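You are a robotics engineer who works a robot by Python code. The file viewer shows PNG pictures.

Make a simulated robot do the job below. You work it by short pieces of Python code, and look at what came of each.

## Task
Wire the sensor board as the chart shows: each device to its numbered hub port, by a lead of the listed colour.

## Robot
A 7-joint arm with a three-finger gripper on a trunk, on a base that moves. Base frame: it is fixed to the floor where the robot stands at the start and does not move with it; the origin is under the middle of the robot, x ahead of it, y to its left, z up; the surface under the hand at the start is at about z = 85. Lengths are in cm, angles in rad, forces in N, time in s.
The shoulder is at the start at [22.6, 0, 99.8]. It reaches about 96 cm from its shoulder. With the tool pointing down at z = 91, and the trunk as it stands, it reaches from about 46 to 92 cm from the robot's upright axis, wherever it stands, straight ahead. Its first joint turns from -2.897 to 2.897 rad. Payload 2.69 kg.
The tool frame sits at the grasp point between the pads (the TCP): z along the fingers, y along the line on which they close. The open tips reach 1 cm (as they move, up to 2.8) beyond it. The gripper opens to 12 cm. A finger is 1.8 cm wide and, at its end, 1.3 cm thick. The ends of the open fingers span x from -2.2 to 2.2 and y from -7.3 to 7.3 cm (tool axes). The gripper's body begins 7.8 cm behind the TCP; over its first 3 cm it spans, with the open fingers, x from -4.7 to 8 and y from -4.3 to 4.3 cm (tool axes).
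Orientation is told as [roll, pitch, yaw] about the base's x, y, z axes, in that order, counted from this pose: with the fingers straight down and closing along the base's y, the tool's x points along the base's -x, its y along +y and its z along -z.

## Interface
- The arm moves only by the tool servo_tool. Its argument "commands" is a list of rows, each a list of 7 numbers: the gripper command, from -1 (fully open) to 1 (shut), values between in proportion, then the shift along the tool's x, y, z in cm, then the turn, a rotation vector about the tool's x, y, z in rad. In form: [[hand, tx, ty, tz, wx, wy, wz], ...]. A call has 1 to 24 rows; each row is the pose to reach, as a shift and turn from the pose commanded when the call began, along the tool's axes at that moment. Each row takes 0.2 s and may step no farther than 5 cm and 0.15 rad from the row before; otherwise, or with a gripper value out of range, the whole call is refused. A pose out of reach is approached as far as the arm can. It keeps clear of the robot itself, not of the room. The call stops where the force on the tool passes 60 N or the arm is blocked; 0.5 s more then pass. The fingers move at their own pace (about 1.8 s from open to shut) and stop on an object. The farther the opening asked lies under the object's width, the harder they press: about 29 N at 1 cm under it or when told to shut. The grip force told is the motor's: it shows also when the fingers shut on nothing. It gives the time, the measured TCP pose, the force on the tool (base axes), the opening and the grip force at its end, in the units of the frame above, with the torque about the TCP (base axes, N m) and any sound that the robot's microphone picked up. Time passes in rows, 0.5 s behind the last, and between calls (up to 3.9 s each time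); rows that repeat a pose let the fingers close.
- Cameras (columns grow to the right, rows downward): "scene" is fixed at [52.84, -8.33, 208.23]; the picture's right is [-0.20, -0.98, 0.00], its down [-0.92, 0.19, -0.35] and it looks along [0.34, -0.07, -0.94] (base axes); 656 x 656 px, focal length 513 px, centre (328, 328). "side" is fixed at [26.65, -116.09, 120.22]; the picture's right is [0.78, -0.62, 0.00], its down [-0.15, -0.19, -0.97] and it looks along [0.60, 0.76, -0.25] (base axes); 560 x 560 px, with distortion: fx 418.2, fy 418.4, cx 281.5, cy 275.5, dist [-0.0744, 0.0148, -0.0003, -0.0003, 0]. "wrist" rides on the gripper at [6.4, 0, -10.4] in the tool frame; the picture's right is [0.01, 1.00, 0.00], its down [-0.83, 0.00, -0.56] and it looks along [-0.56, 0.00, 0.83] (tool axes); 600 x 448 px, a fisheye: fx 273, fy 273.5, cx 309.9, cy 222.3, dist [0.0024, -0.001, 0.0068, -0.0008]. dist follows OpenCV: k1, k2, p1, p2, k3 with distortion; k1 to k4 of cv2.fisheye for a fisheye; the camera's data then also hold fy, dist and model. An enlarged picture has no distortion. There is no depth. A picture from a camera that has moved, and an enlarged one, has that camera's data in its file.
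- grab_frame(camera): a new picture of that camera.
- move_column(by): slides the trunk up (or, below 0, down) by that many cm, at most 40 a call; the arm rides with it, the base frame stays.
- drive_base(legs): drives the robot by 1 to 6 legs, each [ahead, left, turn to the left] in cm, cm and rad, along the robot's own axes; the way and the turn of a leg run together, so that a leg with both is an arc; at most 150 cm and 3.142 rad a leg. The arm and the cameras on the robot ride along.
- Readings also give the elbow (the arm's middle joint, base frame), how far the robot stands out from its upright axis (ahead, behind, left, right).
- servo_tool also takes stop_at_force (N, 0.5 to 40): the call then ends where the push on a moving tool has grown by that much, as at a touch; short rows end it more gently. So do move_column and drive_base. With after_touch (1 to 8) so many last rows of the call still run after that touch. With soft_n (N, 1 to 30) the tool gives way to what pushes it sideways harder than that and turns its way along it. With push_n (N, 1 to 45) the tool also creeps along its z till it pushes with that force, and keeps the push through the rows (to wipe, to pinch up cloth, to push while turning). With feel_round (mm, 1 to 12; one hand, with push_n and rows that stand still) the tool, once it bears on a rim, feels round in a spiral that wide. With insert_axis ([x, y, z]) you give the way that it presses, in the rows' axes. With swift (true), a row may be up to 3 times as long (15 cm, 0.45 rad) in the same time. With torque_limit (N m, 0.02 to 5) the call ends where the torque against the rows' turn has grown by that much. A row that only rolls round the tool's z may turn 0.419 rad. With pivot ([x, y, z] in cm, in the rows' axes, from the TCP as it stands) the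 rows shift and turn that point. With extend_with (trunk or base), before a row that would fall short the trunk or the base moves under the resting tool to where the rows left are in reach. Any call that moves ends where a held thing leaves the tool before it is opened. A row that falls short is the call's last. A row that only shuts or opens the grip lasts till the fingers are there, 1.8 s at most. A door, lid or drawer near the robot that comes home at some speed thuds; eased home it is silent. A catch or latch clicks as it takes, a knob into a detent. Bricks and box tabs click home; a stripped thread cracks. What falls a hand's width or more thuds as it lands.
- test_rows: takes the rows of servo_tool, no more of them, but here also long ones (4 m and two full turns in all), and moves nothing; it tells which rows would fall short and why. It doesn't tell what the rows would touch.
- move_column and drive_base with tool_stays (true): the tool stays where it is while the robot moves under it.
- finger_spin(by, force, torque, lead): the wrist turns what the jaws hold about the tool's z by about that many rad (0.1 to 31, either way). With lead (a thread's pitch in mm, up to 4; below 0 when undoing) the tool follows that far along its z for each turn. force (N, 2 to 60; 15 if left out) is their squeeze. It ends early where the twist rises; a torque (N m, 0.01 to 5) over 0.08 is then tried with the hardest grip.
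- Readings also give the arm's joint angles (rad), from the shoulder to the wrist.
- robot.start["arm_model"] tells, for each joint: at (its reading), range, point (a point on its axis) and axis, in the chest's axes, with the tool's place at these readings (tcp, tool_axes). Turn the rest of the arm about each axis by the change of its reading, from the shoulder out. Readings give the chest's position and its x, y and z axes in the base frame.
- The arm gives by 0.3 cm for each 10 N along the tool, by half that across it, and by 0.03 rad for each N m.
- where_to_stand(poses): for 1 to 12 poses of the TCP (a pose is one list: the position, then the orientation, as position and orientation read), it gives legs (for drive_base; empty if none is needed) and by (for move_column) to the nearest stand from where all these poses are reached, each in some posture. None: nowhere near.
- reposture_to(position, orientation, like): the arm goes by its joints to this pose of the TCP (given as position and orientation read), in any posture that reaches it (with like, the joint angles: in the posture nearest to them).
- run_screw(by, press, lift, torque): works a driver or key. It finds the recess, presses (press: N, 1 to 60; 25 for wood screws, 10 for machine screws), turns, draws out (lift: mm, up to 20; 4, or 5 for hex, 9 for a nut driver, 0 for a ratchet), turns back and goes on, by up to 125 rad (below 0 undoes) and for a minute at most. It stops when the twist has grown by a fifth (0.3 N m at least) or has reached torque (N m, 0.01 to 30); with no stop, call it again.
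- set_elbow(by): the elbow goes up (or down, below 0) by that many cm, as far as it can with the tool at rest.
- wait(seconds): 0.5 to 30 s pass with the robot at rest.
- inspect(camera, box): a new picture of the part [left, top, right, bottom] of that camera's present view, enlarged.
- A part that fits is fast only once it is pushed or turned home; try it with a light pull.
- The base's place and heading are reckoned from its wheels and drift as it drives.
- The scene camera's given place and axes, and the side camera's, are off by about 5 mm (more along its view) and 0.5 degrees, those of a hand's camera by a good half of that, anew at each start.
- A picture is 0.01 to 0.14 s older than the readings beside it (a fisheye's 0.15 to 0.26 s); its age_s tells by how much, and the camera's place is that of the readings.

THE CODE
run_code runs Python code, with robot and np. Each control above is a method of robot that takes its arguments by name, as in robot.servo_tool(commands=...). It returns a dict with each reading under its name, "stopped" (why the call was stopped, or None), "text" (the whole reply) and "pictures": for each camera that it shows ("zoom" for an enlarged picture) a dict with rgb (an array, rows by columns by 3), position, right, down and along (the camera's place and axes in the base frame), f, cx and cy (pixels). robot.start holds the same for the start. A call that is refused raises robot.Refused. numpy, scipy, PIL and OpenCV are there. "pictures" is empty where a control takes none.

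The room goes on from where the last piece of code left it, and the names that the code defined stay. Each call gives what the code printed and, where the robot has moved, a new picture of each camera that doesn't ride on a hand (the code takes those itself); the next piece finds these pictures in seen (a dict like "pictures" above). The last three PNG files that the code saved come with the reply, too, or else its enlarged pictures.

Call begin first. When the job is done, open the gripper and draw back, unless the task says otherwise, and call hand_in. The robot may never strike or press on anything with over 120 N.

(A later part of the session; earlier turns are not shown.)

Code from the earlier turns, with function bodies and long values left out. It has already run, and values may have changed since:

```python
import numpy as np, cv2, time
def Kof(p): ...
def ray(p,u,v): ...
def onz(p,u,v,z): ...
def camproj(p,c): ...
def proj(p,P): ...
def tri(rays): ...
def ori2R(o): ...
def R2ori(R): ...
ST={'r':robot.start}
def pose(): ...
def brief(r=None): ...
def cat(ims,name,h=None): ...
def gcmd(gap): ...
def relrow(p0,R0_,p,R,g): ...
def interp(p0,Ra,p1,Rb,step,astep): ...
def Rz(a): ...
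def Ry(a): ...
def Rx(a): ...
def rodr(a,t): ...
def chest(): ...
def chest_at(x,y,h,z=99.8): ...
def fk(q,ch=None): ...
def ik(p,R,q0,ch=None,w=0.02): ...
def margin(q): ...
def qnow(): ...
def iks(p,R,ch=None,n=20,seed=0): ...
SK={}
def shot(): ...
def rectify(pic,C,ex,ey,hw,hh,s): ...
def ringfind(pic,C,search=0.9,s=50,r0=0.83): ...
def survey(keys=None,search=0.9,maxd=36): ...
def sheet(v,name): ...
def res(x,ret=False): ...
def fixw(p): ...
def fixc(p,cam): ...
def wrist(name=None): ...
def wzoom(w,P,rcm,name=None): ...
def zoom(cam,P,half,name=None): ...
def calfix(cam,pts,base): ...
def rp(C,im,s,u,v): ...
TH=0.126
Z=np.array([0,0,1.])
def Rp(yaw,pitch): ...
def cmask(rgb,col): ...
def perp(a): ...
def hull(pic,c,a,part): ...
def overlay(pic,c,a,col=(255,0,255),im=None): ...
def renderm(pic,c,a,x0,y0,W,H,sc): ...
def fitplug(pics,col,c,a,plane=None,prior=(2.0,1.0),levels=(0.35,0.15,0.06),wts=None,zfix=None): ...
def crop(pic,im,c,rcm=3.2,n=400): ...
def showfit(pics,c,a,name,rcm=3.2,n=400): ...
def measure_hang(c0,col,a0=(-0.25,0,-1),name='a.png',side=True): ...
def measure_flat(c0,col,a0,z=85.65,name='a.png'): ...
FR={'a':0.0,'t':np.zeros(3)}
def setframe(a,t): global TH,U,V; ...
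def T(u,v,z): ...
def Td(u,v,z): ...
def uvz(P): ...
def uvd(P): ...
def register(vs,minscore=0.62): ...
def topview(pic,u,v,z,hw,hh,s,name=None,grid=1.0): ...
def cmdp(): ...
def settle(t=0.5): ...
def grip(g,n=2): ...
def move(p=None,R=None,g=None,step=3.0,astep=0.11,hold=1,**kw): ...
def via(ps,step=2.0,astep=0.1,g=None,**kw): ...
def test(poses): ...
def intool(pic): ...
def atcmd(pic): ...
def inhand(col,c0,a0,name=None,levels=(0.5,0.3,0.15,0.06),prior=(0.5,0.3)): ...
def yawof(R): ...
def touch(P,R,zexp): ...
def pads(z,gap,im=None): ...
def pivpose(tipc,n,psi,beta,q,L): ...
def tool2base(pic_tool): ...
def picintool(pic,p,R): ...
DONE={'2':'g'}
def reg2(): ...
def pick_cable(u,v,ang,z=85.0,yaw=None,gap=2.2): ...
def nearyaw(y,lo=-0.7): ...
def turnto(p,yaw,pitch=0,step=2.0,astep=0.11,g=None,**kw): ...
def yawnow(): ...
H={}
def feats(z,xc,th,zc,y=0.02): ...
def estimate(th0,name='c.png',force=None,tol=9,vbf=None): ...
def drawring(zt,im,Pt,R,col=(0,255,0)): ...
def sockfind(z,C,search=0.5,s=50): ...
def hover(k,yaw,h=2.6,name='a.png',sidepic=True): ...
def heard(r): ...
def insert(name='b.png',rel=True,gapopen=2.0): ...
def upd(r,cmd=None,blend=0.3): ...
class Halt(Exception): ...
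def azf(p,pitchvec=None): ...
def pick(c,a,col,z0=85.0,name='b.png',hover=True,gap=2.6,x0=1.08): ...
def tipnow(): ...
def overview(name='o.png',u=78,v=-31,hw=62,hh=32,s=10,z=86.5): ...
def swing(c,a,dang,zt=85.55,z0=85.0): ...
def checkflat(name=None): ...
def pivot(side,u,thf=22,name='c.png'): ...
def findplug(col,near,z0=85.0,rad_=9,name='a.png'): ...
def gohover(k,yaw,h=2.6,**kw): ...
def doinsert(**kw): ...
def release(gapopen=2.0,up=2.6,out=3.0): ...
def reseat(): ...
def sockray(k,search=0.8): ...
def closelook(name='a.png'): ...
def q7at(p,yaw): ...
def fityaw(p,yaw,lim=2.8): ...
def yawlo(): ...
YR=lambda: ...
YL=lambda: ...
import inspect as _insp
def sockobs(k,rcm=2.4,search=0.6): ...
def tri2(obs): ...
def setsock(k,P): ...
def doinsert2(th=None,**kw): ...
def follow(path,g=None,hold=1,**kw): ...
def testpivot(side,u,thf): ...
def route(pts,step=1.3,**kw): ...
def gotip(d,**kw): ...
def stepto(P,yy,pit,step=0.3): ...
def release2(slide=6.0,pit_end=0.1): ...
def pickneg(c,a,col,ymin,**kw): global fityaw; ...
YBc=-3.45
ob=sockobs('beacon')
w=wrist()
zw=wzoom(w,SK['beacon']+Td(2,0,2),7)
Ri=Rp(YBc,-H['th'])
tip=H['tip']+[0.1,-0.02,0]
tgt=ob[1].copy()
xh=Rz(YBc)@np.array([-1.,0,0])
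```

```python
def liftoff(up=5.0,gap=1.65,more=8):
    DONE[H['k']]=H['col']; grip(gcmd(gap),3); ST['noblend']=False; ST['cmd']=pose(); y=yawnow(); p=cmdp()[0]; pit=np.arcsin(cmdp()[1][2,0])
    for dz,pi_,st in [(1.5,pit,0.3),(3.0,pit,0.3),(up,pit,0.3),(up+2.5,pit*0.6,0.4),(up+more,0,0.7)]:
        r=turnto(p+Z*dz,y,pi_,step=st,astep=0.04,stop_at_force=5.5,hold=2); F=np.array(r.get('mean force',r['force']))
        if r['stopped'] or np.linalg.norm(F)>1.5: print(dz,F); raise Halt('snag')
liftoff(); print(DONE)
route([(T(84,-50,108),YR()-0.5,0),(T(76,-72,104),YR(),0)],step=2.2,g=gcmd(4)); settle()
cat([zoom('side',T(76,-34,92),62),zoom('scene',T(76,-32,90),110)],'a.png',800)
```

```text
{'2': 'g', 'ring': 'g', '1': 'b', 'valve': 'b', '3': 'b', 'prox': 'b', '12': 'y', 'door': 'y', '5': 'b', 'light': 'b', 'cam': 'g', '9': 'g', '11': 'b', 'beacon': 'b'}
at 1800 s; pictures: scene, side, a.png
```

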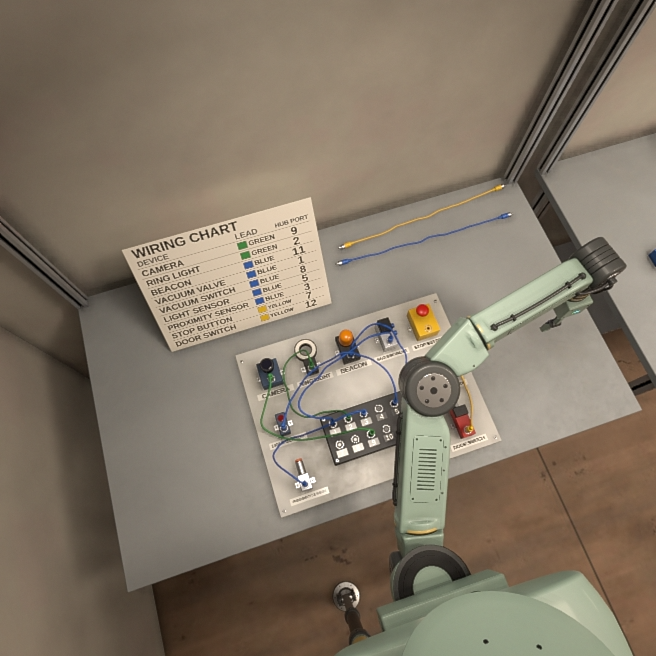

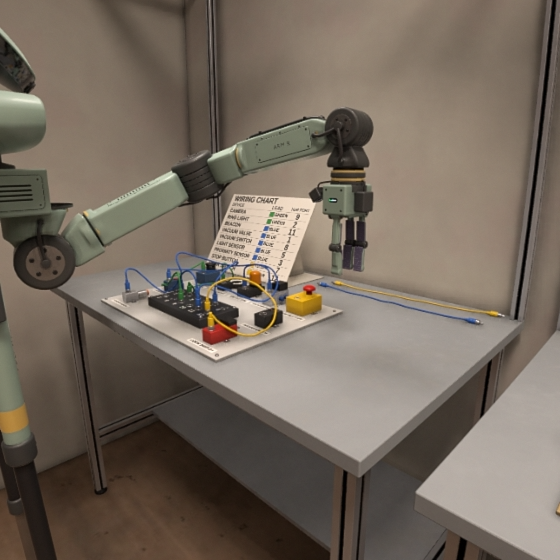

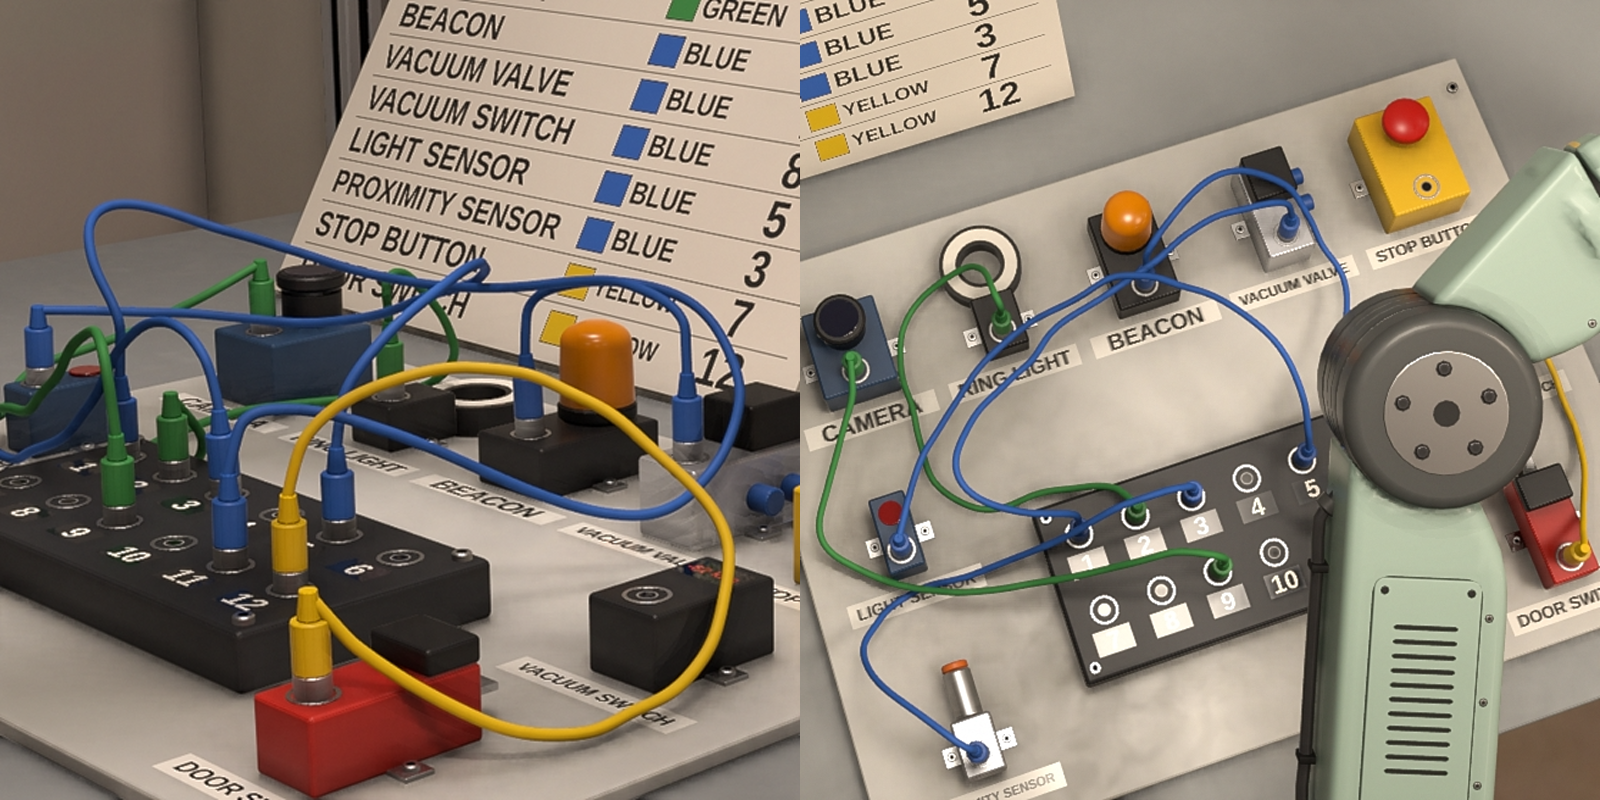

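```python
route([(T(72,-52,109),YR()+0.6,0)],step=2.2)
r=ST['r']; b=np.array(r['robot x, y, heading']) if 'robot x, y, heading' in r else None
print([k for k in r.keys()]); print(b, uvz([b[0],b[1],0]))
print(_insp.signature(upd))
```

```text
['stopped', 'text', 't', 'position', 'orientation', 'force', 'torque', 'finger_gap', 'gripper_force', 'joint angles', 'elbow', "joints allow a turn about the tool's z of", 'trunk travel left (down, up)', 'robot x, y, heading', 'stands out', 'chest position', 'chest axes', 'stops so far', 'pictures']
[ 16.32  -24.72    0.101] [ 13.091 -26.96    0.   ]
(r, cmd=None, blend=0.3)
at 1803 s; pictures: scene, side
```

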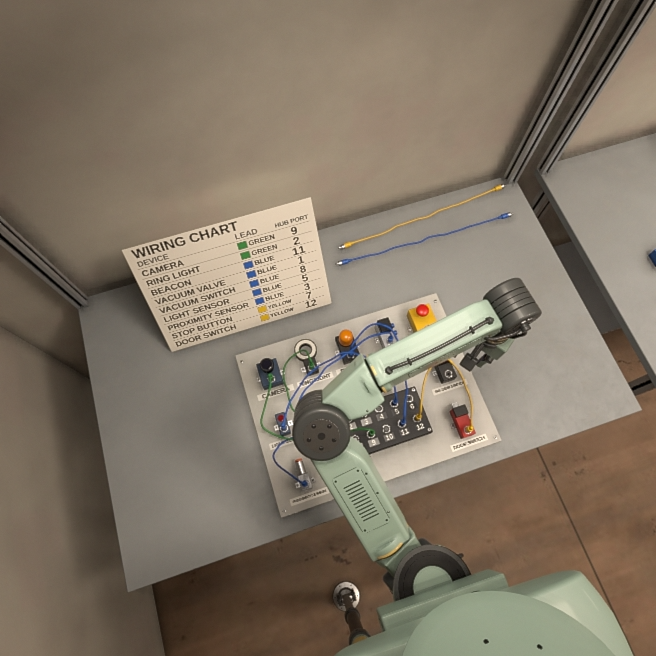

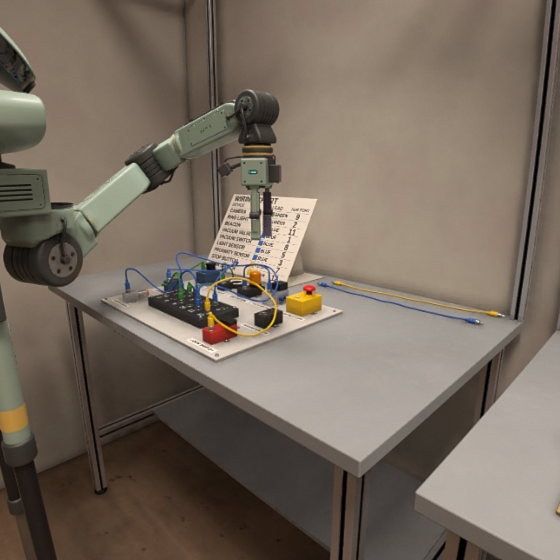

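```python
r=robot.drive_base(legs=[[0,-15.8,0],[6.5,0,0]]); upd(r); print(r['text'])
b=np.array(r['robot x, y, heading']); print(uvz([b[0],b[1],0]), uvz(pose()[0]))
```

```text
t: 1805.3
position: [86.04, -56.76, 108.96]
orientation: [-0.002, 0.0, -0.844]
force: [0.5, -0.4, -0.2]
torque: [-0.01, 0.05, 0.01]
finger_gap: 3.96
gripper_force: 0.0
joint angles: [-0.433, 2.058, 1.201, 1.714, -2.126, -1.822, -0.499]
elbow: [75.24, -24.14, 121.97]
trunk travel left (down, up): [-61.5, -0.2]
robot x, y, heading: [23.98, -39.69, 0.112]
stands out: [64.5, 30.6, 30.6, 30.6]
chest position: [36.98, -38.25, 103.73]
chest axes: [[0.9944, 0.1061, -0.0005], [-0.1061, 0.9944, 0.0], [0.0005, 0.0001, 1.0]]
stops so far: 1, the hardest at 66 N
[ 18.74  -42.799   0.   ] [ 78.055 -67.79  108.96 ]
at 1805 s; pictures: scene, side
```

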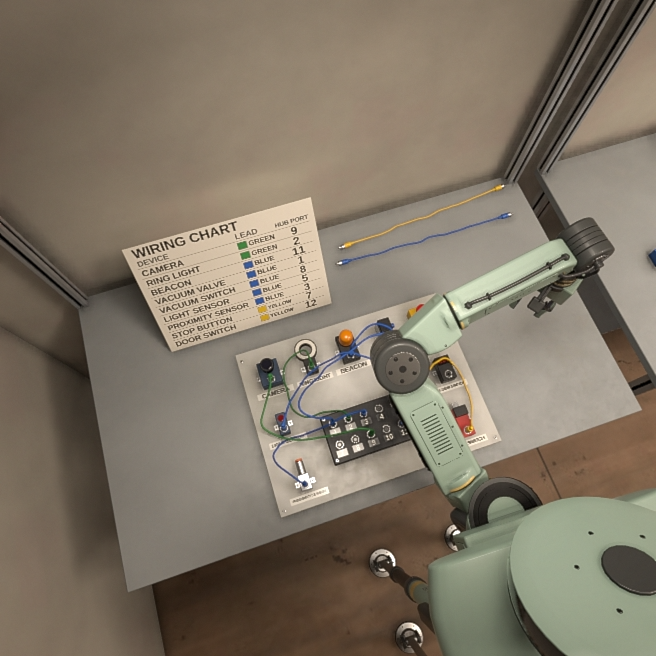

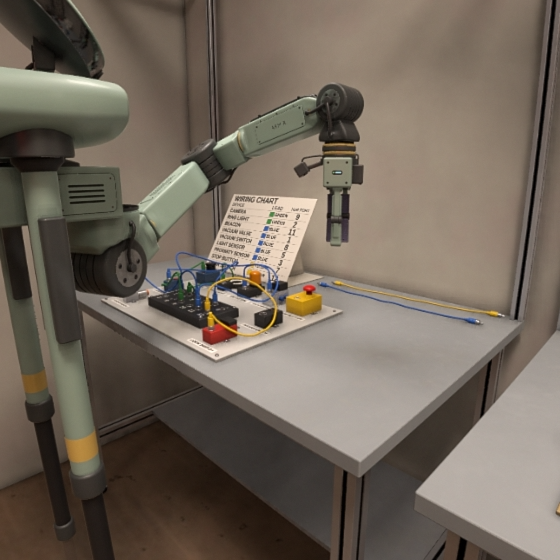

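```python
obsR=[]
def look(keys,search=1.1):
    settle(0.6); w=wrist()
    for k in keys:
        uu,vv=proj(w,SK[k])
        z=wzoom(w,SK[k],2.8)
        if z is None: continue
        z=atcmd(z); P,s=sockfind(z,SK[k],search=search); print(k,(int(uu),int(vv)),uvd(P-SK[k])[:2],round(s,2))
        if s>0.75: obsR.append((k,P))
    return w
route([(T(84,-54,105),TH,0)],step=2.2,g=gcmd(7)); w1=look(['stop','vsw','6'])
route([(T(72,-32,108),TH,0),(T(69,-27,107),TH,0)],step=2.2); w2=look(['7','8','10','4','6']); print(qnow())
cat([w1,w2],'a.png')
```

```text
stop (340, 139) [-0.207  0.269] 0.73
vsw (338, 15) [-0.108  0.256] 0.93
6 (448, 9) [-0.138  0.179] 0.49
7 (362, 90) [-0.105  0.276] 0.92
8 (326, 88) [-0.105  0.276] 0.91
10 (253, 89) [-0.085  0.273] 0.93
4 (256, 133) [-0.083  0.293] 0.93
6 (193, 137) [-0.063  0.291] 0.42
[-1.733  1.901  0.935  2.114 -2.21  -1.887 -0.62 ]
at 1813 s; pictures: scene, side, a.png
```

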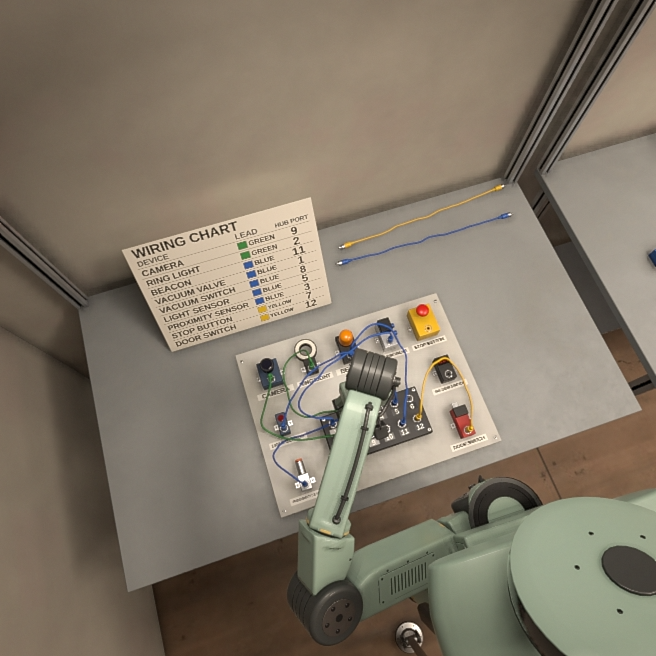

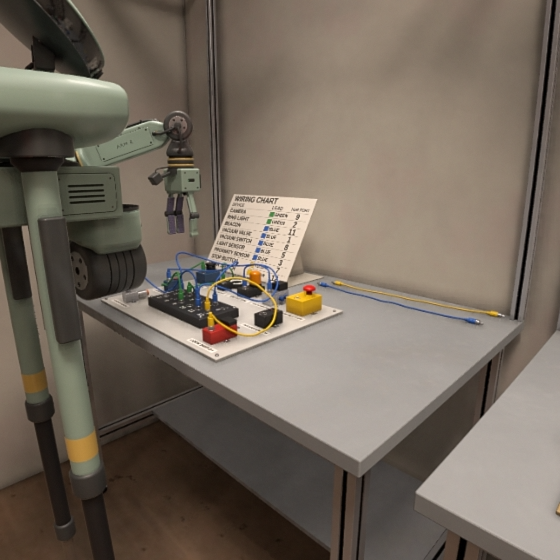

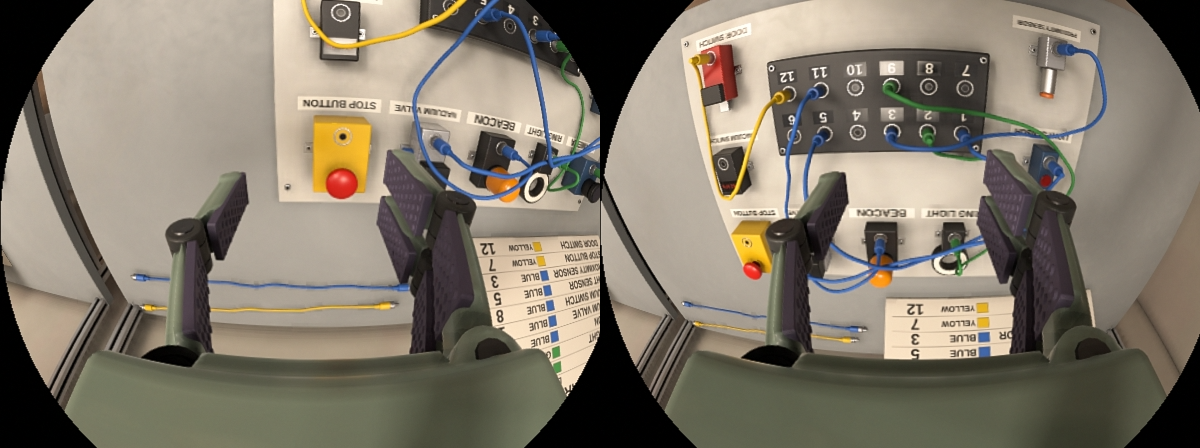

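```python
setframe(FR['a'],FR['t']+Td(-0.1,0.27,0))
route([(T(76,-42,109),TH-0.4,0),(T(92,-52,106),YR()+0.3,0),(T(107,-51,98),YR(),0)],step=2.2,g=gcmd(5)); settle(); print(qnow(),uvz(np.array(ST['r']['elbow'])))
w=wrist(); zw=wzoom(w,T(112,-45,85.2),10); im=topview(zw,112,-45,85.2,10,10,28)
for col in 'by':
    M=cmask(im,col)
    for v in (-44,-46,-48):
        cc=int(round((im.shape[1]-1)/2-(v+45)*28)); ys=np.where(M[:,cc]>0.5)[0]; print(col,v,112-(ys.mean()-(im.shape[0]-1)/2)/28 if len(ys) else None)
cat([im,w],'a.png',560)
print(test([(T(110.6,-47.5,87.9),Rp(YR(),0))])['text'])
```

```text
[-0.372  1.796  1.422  0.895 -1.655 -1.827  0.991] [ 75.915 -34.827 112.04 ]
b -44 110.73214285714286
b -46 110.66071428571429
b -48 110.41071428571429
y -44 115.73214285714286
y -46 115.76785714285714
y -48 115.82142857142857
every row is in reach
at 1821 s; pictures: scene, side, a.png
```

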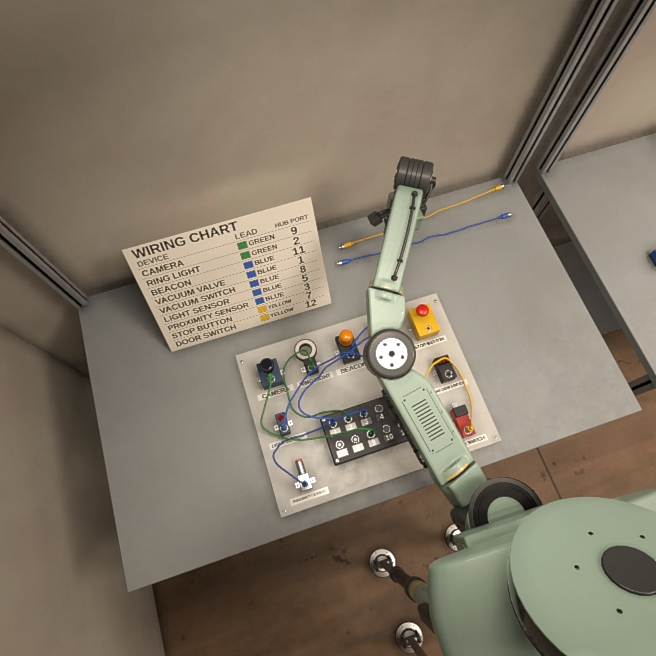

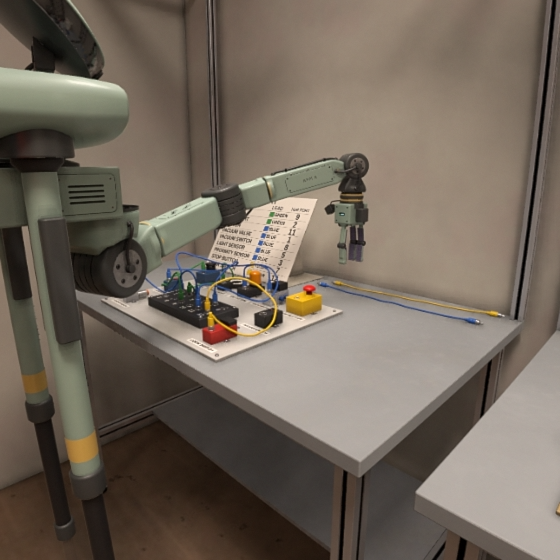

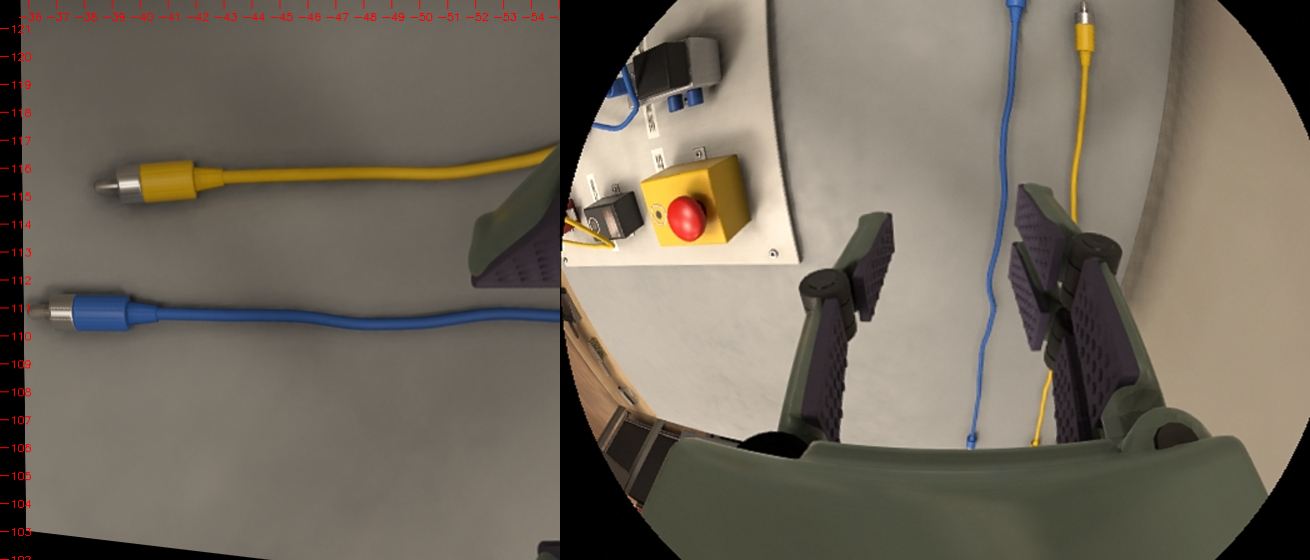

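```python
pick_cable(110.5,-47.5,0,yaw=YR(),gap=2.0); print(uvz(np.array(ST['r']['elbow'])),qnow())
r=move(T(110.5,-47.5,87.9),step=0.6,stop_at_force=6); brief()
if r['stopped']: raise Halt('touch')
grip(gcmd(0.1),3); brief()
route([(T(109.5,-47.6,88.7),YR(),0),(T(102,-49.5,88.5),YR()+0.22,0)],step=0.7,stop_at_force=8)
move(T(102,-49.5,88.0),step=0.3); grip(gcmd(2.0),3); move(T(102,-49,96),step=1.2)
route([(T(101,-44,96.5),YR()+0.2,0)],step=2,g=gcmd(5)); settle()
c,a=findplug('b',T(100.5,-41,85.65),rad_=5)
```

```text
[ 76.946 -35.274 107.75 ] [-0.354  1.676  1.487  0.771 -1.583 -1.705  1.119]
t 1824.4 p [115.4, -32.17, 87.85] o [-0.002, 0.003, -1.437] F [-0.5, 0.0, 0.9] T [0.01, -0.04, 0.0] gap 1.97 gf 0.0 stop None
t 1825.8 p [115.34, -32.2, 87.86] o [-0.002, 0.0, -1.446] F [0.3, -0.5, 2.2] T [0.02, 0.0, 0.01] gap 0.02 gf 23.7 stop None
STOPPED stopped in row 3: the held thing left the tool; the commanded pose is now the measured one
Traceback (most recent call last):
  File "code180", line 5, in <module>
    route([(T(109.5,-47.6,88.7),YR(),0),(T(102,-49.5,88.5),YR()+0.22,0)],step=0.7,stop_at_force=8)
    ~~~~~^^^^^^^^^^^^^^^^^^^^^^^^^^^^^^^^^^^^^^^^^^^^^^^^^^^^^^^^^^^^^^^^^^^^^^^^^^^^^^^^^^^^^^^^^
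  File "code138", line 5, in route
    r=turnto(p,y,pi_,step=step,**kw)
  File "code133", line 6, in follow
    return _follow_unguarded(path,g,hold,**kw)
Halt: stopped in row 3: the held thing left the tool; the commanded pose is now the measured one
at 1827 s; pictures: scene, side
```

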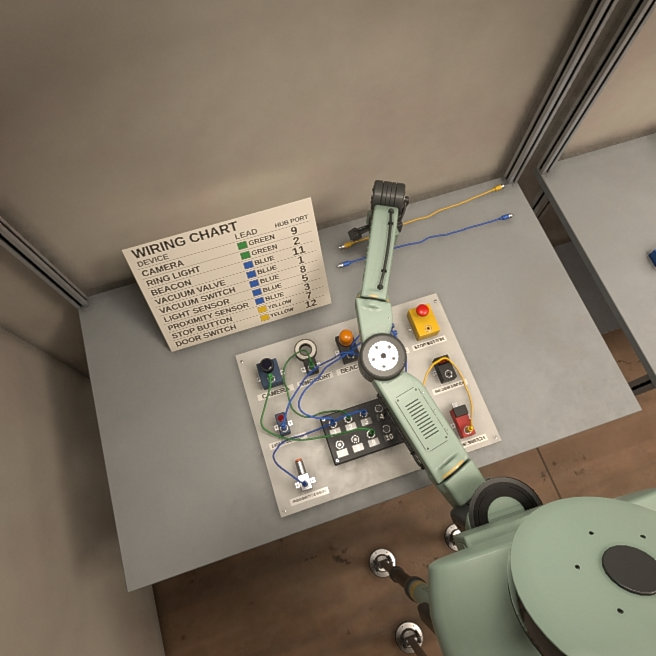

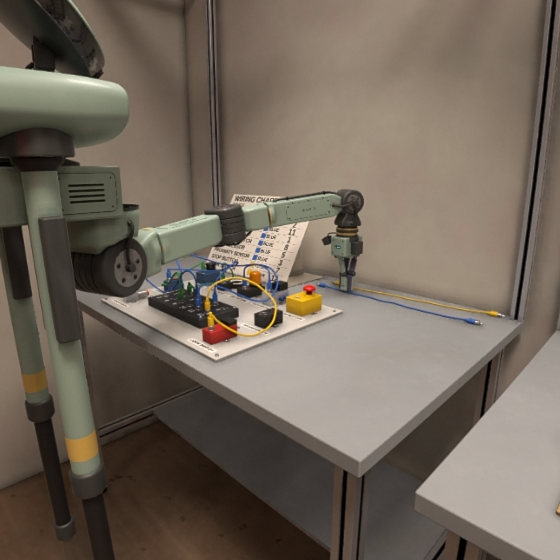

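```python
ST['cmd']=pose(); grip(gcmd(2.2),3); route([(T(110,-47.5,91.5),YR(),0)],step=0.8); settle()
w=wrist(); zw=atcmd(wzoom(w,T(110,-45,85.2),6)); im=topview(zw,110,-45,85.2,6,6,40); M=cmask(im,'b'); us={}
for v in (-43,-44,-45,-46,-47):
    cc=int(round((im.shape[1]-1)/2-(v+45)*40)); ys=np.where(M[:,cc]>0.5)[0]; us[v]=110-(ys.mean()-(im.shape[0]-1)/2)/40 if len(ys) else None
print(us); cat([im,w],'a.png',480)
uc=us[-46] or us[-45]
move(T(uc,-47.0,88.4),step=0.6,stop_at_force=6)
ST['noblend']=True
try:
    for z in (88.0,87.85,87.7,87.55,87.4):
        r=move(T(uc,-47.0,z),step=0.15,hold=2); print(z,r['position'][2],r['mean force'])
        if r['mean force'][2]>2.5: break
finally: ST['noblend']=False
ztab=z+r['mean force'][2]/25; print('touch at',ztab)
```

```text
{-43: np.float64(110.0875), -44: np.float64(110.1375), -45: np.float64(110.1875), -46: np.float64(110.2), -47: np.float64(110.1125)}
88.0 88.03 [-0.29, 0.38, 0.21]
87.85 87.84 [-0.26, 0.21, 0.03]
87.7 87.83 [-0.25, 0.06, 1.89]
87.55 87.82 [0.4, 0.09, 6.01]
touch at 87.79039999999999
at 1837 s; pictures: scene, side, a.png
```

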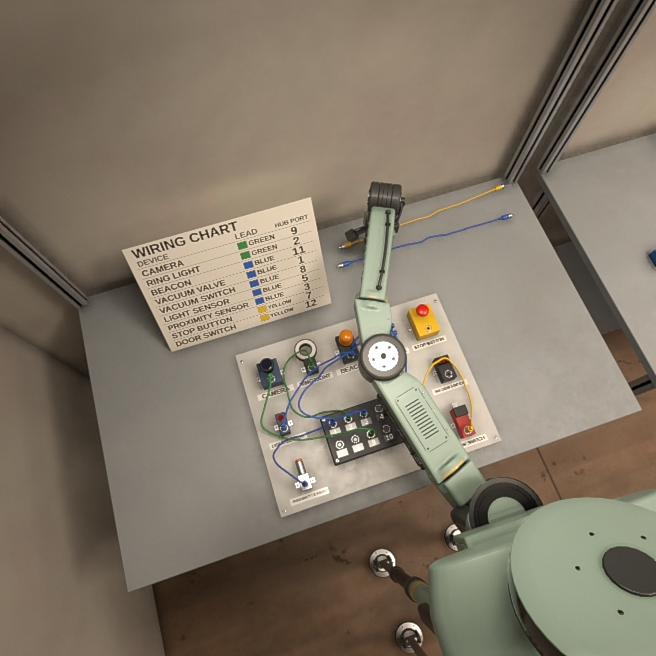

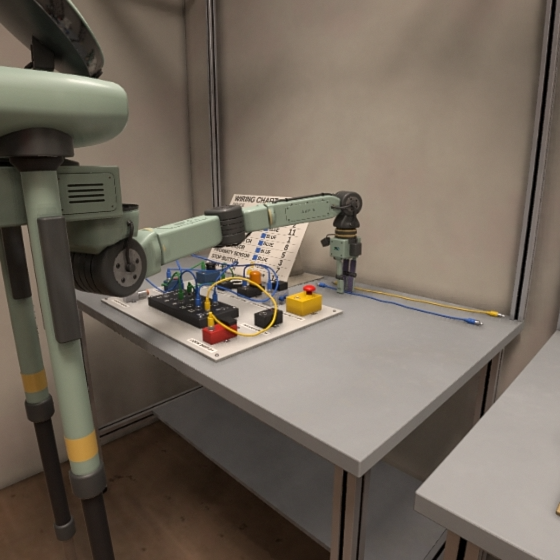

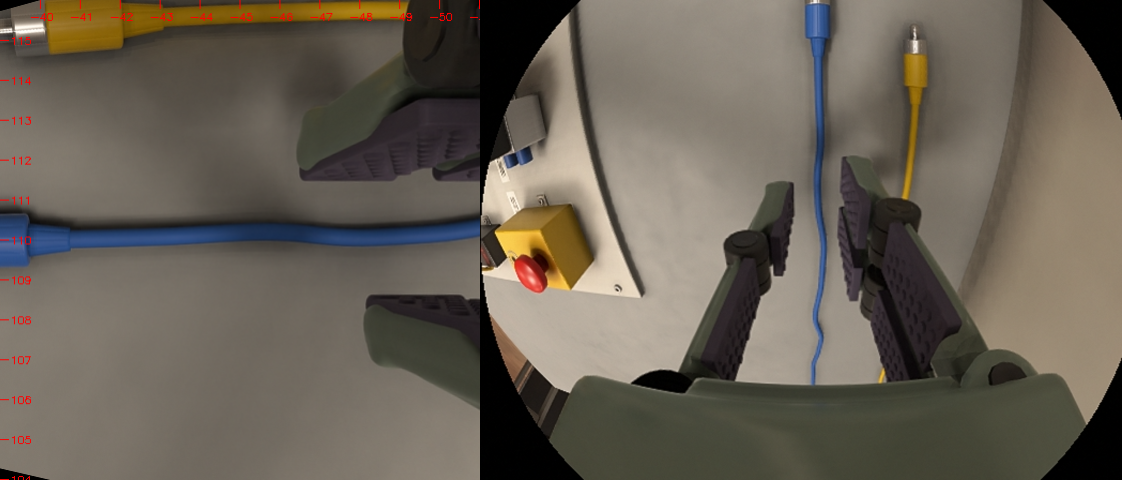

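```python
ST['noblend']=True
try:
    r=move(T(uc,-47.0,87.78),step=0.15,hold=2); r=grip(gcmd(0.1),3); brief()
finally: ST['noblend']=False
if r['finger_gap']<0.15: raise Halt('missed')
route([(T(109.3,-47.1,88.5),YR(),0),(T(102,-49.2,88.4),YR()+0.22,0)],step=0.7,stop_at_force=8)
move(T(102,-49.2,88.0),step=0.3); grip(gcmd(2.0),3); move(T(102,-49,96),step=1.2)
route([(T(101,-44,96.5),YR()+0.2,0)],step=2,g=gcmd(5)); settle()
c,a=findplug('b',T(100.5,-41,85.65),rad_=5)
```

```text
t 1839.4 p [115.15, -31.74, 87.81] o [0.0, 0.001, -1.437] F [0.5, 0.1, -0.1] T [-0.03, 0.0, -0.01] gap 0.32 gf 28.3 stop None
found [100.605 -40.605  85.649] [-0.185  0.983 -0.002] [0.95]
at 1849 s; pictures: scene, side, a.png
```

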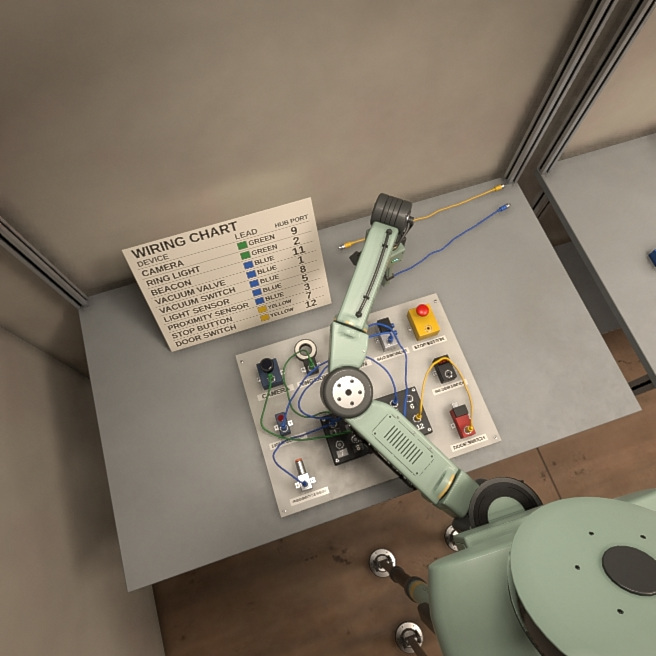

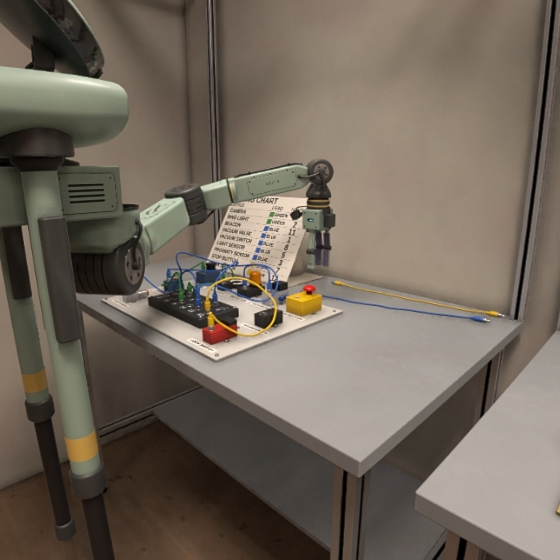

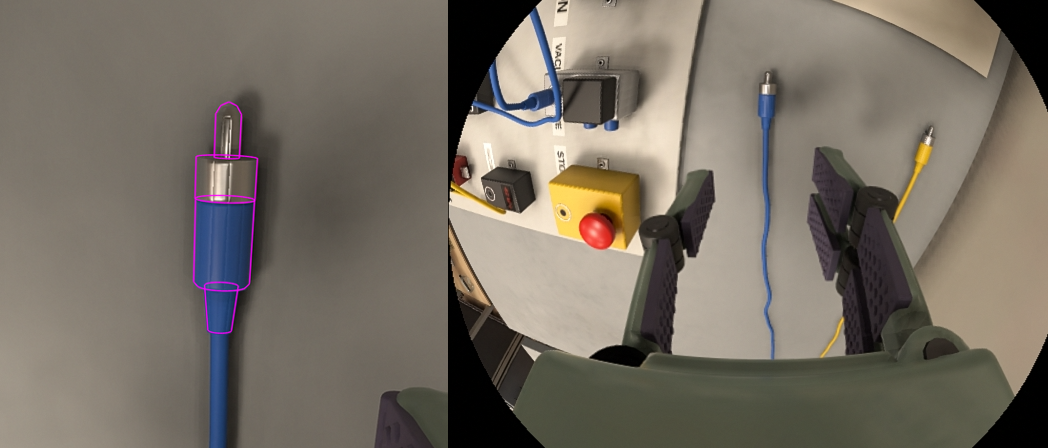

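```python
pick(c,a,'b'); grip(1,2); y=yawnow()
route([(T(97,-45,97),y,0),(T(90,-53,107),YR(),0),(T(80,-62,110),YR()-0.1,0),(T(68,-68,107),YR()-0.1,0),(T(62,-72,100),YR(),0)],step=1.3); settle(); print(qnow())
o1=overview(None,u=86,v=-66,hw=32,hh=38,s=8)
route([(T(70,-70,95),YR(),0),(T(79.8,-64.5,92),YR(),0)],step=1.2); settle()
checkflat('c.png')
cat([o1,overview(None,u=86,v=-66,hw=32,hh=38,s=8)],'o.png')
```

```text
flat [100.718 -40.585  85.648] [-0.188  0.982 -0.002] [0.92]
zq 2.24 gap 1.28 gf 5.9 [0.0, -0.05, 0.02] yaw off 0.0
in hand [1.044 0.011 2.238] [ 1.    -0.014  0.   ] [0.94] gap 1.28
[-0.276  1.943  1.166  2.166 -2.103 -1.669 -0.447]
check [1.035 0.013 2.238] [ 1.    -0.022  0.   ] [0.95] gap 1.28
at 1876 s; pictures: scene, side, b.png, c.png, o.png
```

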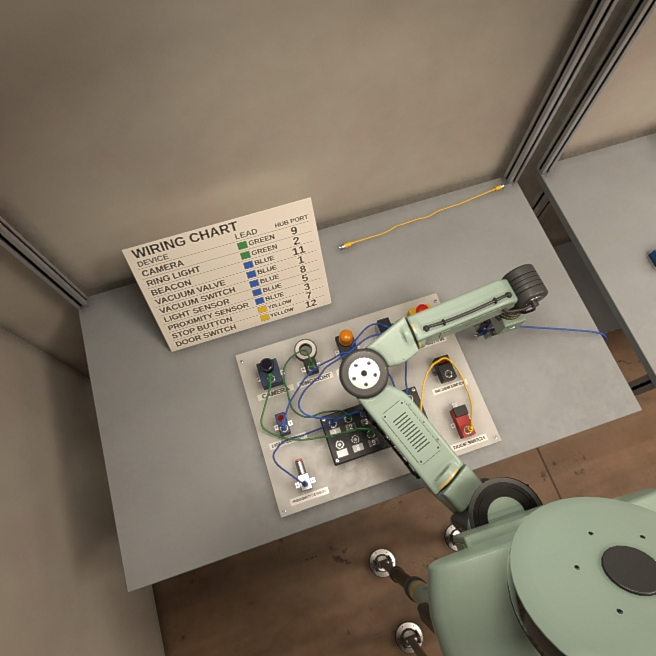

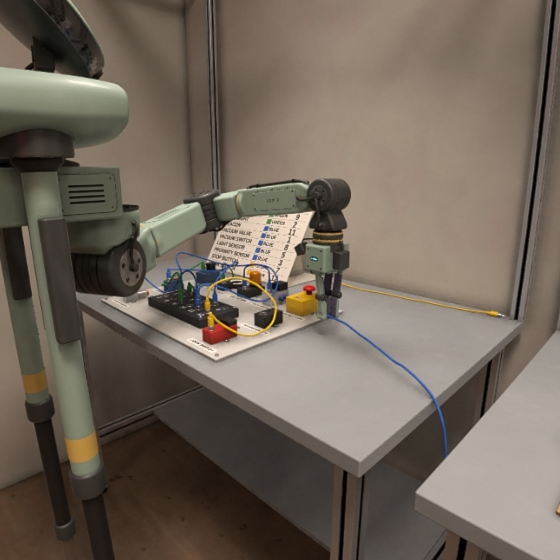

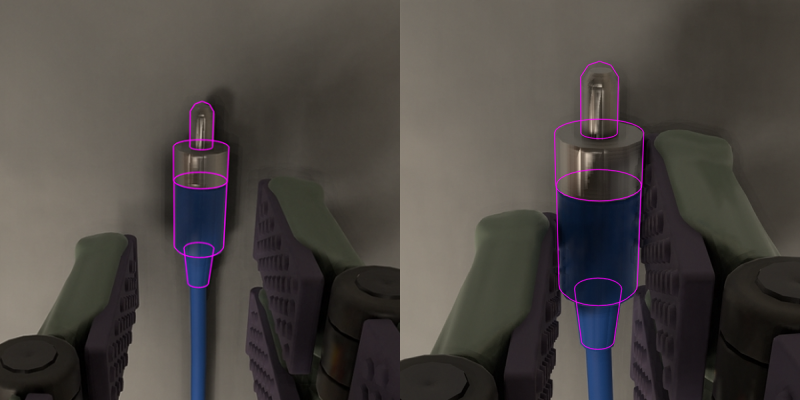

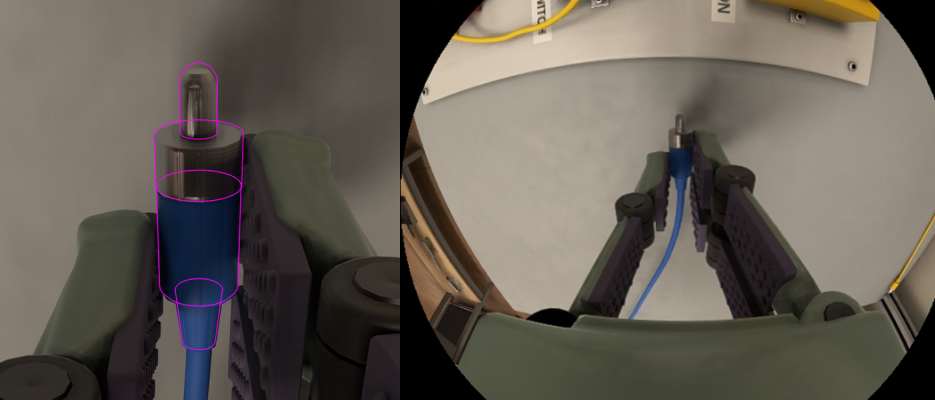

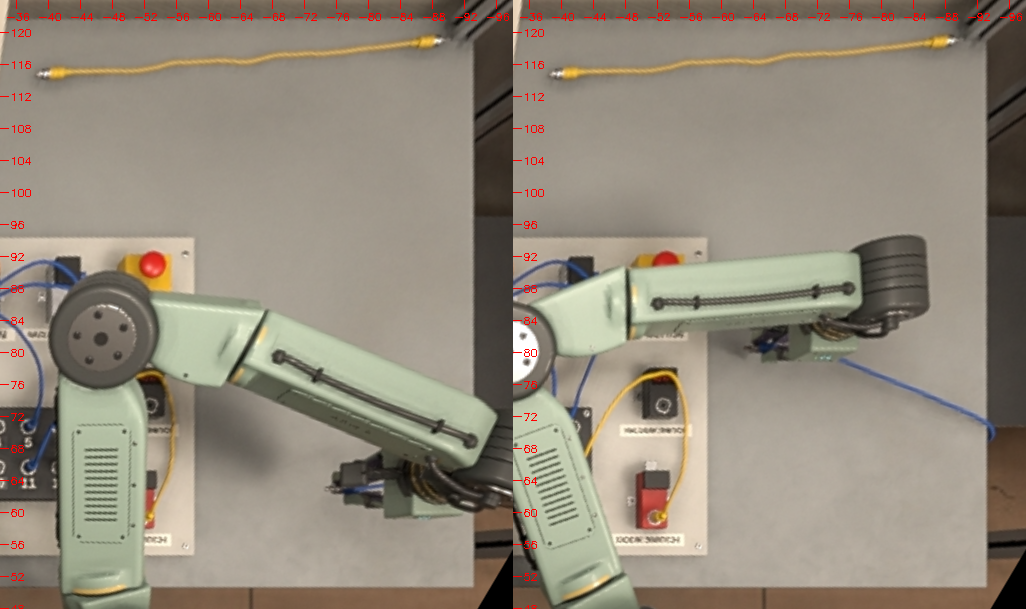

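```python
route([(T(84,-66,100),YR()-0.3,0),(T(97,-58,104),YR()-0.5,0),(T(104,-50,108),YR()-0.5,0)],step=1.0,stop_at_force=6); settle(); print(qnow())
o1=overview(None,u=86,v=-66,hw=32,hh=38,s=8)
print(test([(T(103,-62,118),Rp(YR()+0.3,0)),(T(100,-66,124),Rp(YR()+1.0,0)),(T(90,-62,124),Rp(TH,0)),(T(70,-66,108),Rp(TH,0))])['text'])
cat([o1,zoom('side',T(85,-75,92),110)],'o.png')
```

```text
[-0.382  1.929  1.346  0.862 -1.71  -1.967  1.499]
would fall short: row 1, 2, 3, 4 (row 1: joint 2, 6 at its end (1 is at the shoulder); short by 4.0 cm and 0.209 rad; another posture of the arm reaches the last pose; with extend_with the robot looks for a place from which the rows are in reach)
at 1893 s; pictures: scene, side, o.png
```

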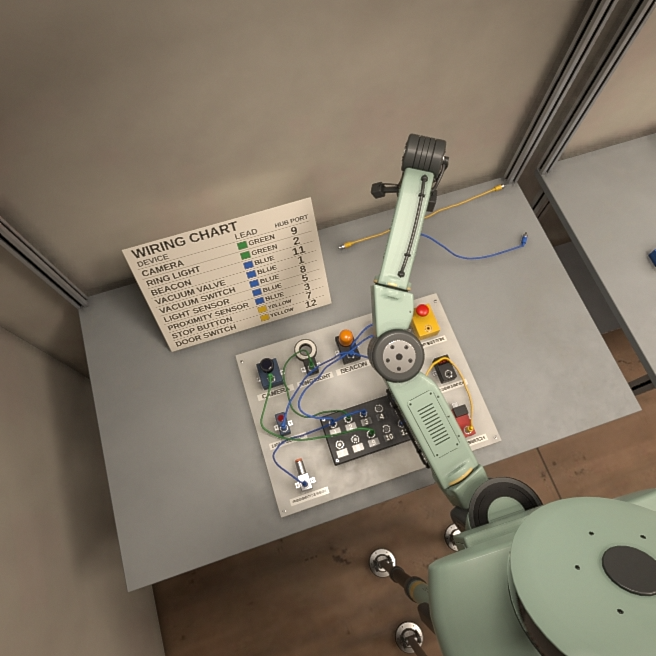

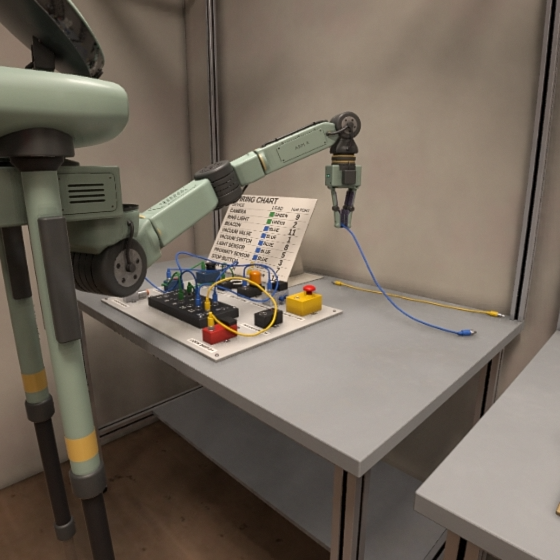

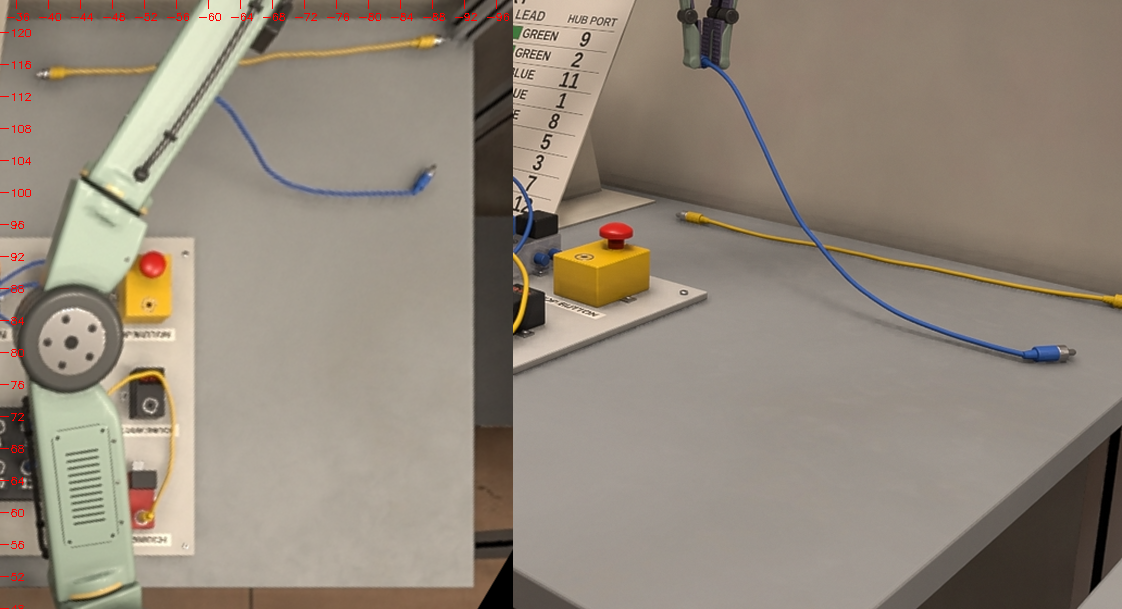

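```python
route([(T(94,-54,108),YR(),0),(T(80,-60,104),YR()+0.8,0),(T(68,-66,97),YR()+1.2,0),(T(60,-70,92),YR()+1.3,0)],step=1.1); settle(); print(qnow())
o1=overview(None,u=86,v=-66,hw=32,hh=38,s=8)
route([(T(62,-69,90),YR()+0.4,0),(T(70,-67,90),YR(),0),(T(79.8,-64.5,91),YR(),0)],step=0.9); settle()
checkflat('c.png')
cat([o1,overview(None,u=86,v=-66,hw=32,hh=38,s=8)],'o.png')
```

```text
[-0.314  1.878  1.307  2.358 -1.967 -1.529 -1.826]
check [0.999 0.011 2.238] [ 1.   -0.03 -0.  ] [0.94] gap 1.28
at 1913 s; pictures: scene, side, c.png, o.png
```

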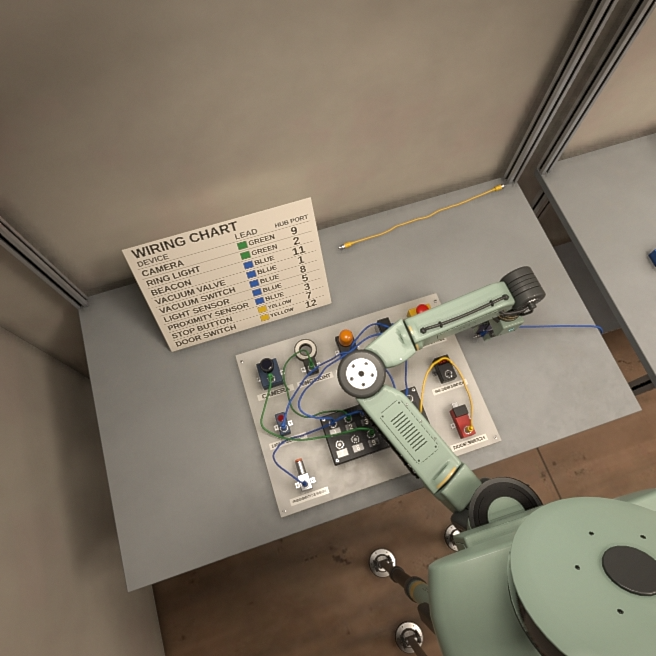

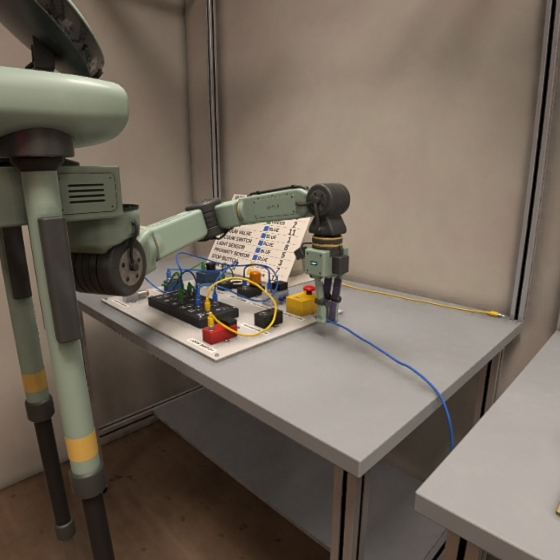

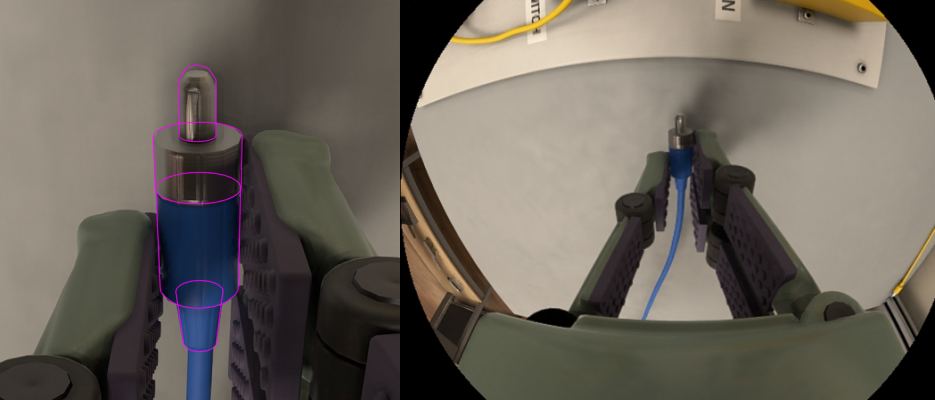

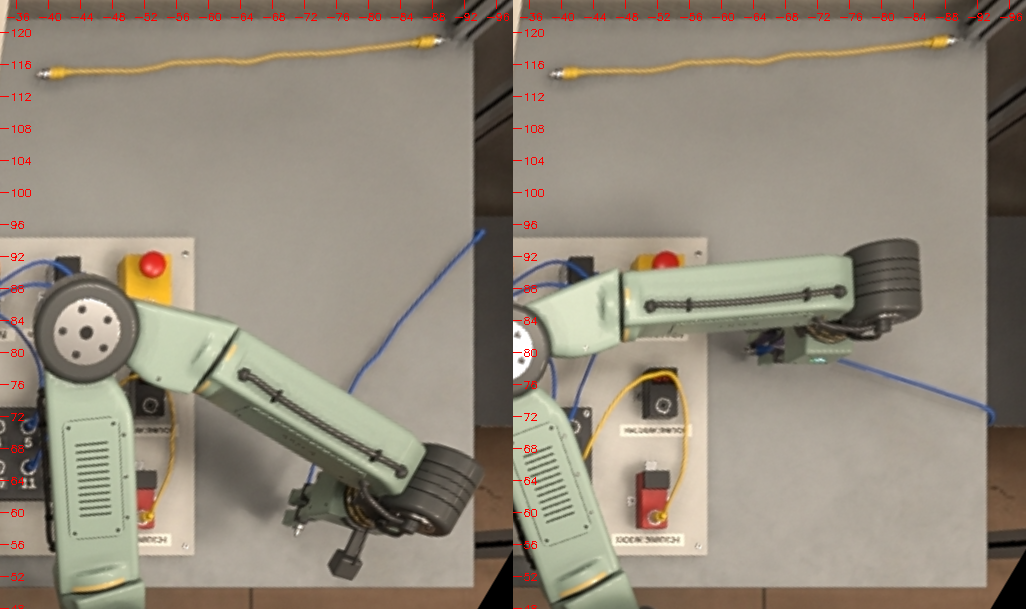

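```python
route([(T(84,-66,100),YR()-0.2,0),(T(96,-56,105),YR(),0),(T(96,-50,108),YR()+0.3,0)],step=1.0,stop_at_force=6); settle()
o1=overview(None,u=86,v=-66,hw=32,hh=38,s=7)
route([(T(84,-54,108),YR()+1.2,0),(T(70,-61,103),YR()+1.8,0),(T(64,-66,92),YR()+1.95,0)],step=1.0); settle(); print(qnow())
o2=overview(None,u=86,v=-66,hw=32,hh=38,s=7)
cat([o1,o2],'o.png')
```

```text
[-0.497  1.878  1.299  2.367 -1.979 -1.531 -2.306]
at 1939 s; pictures: scene, side, o.png
```

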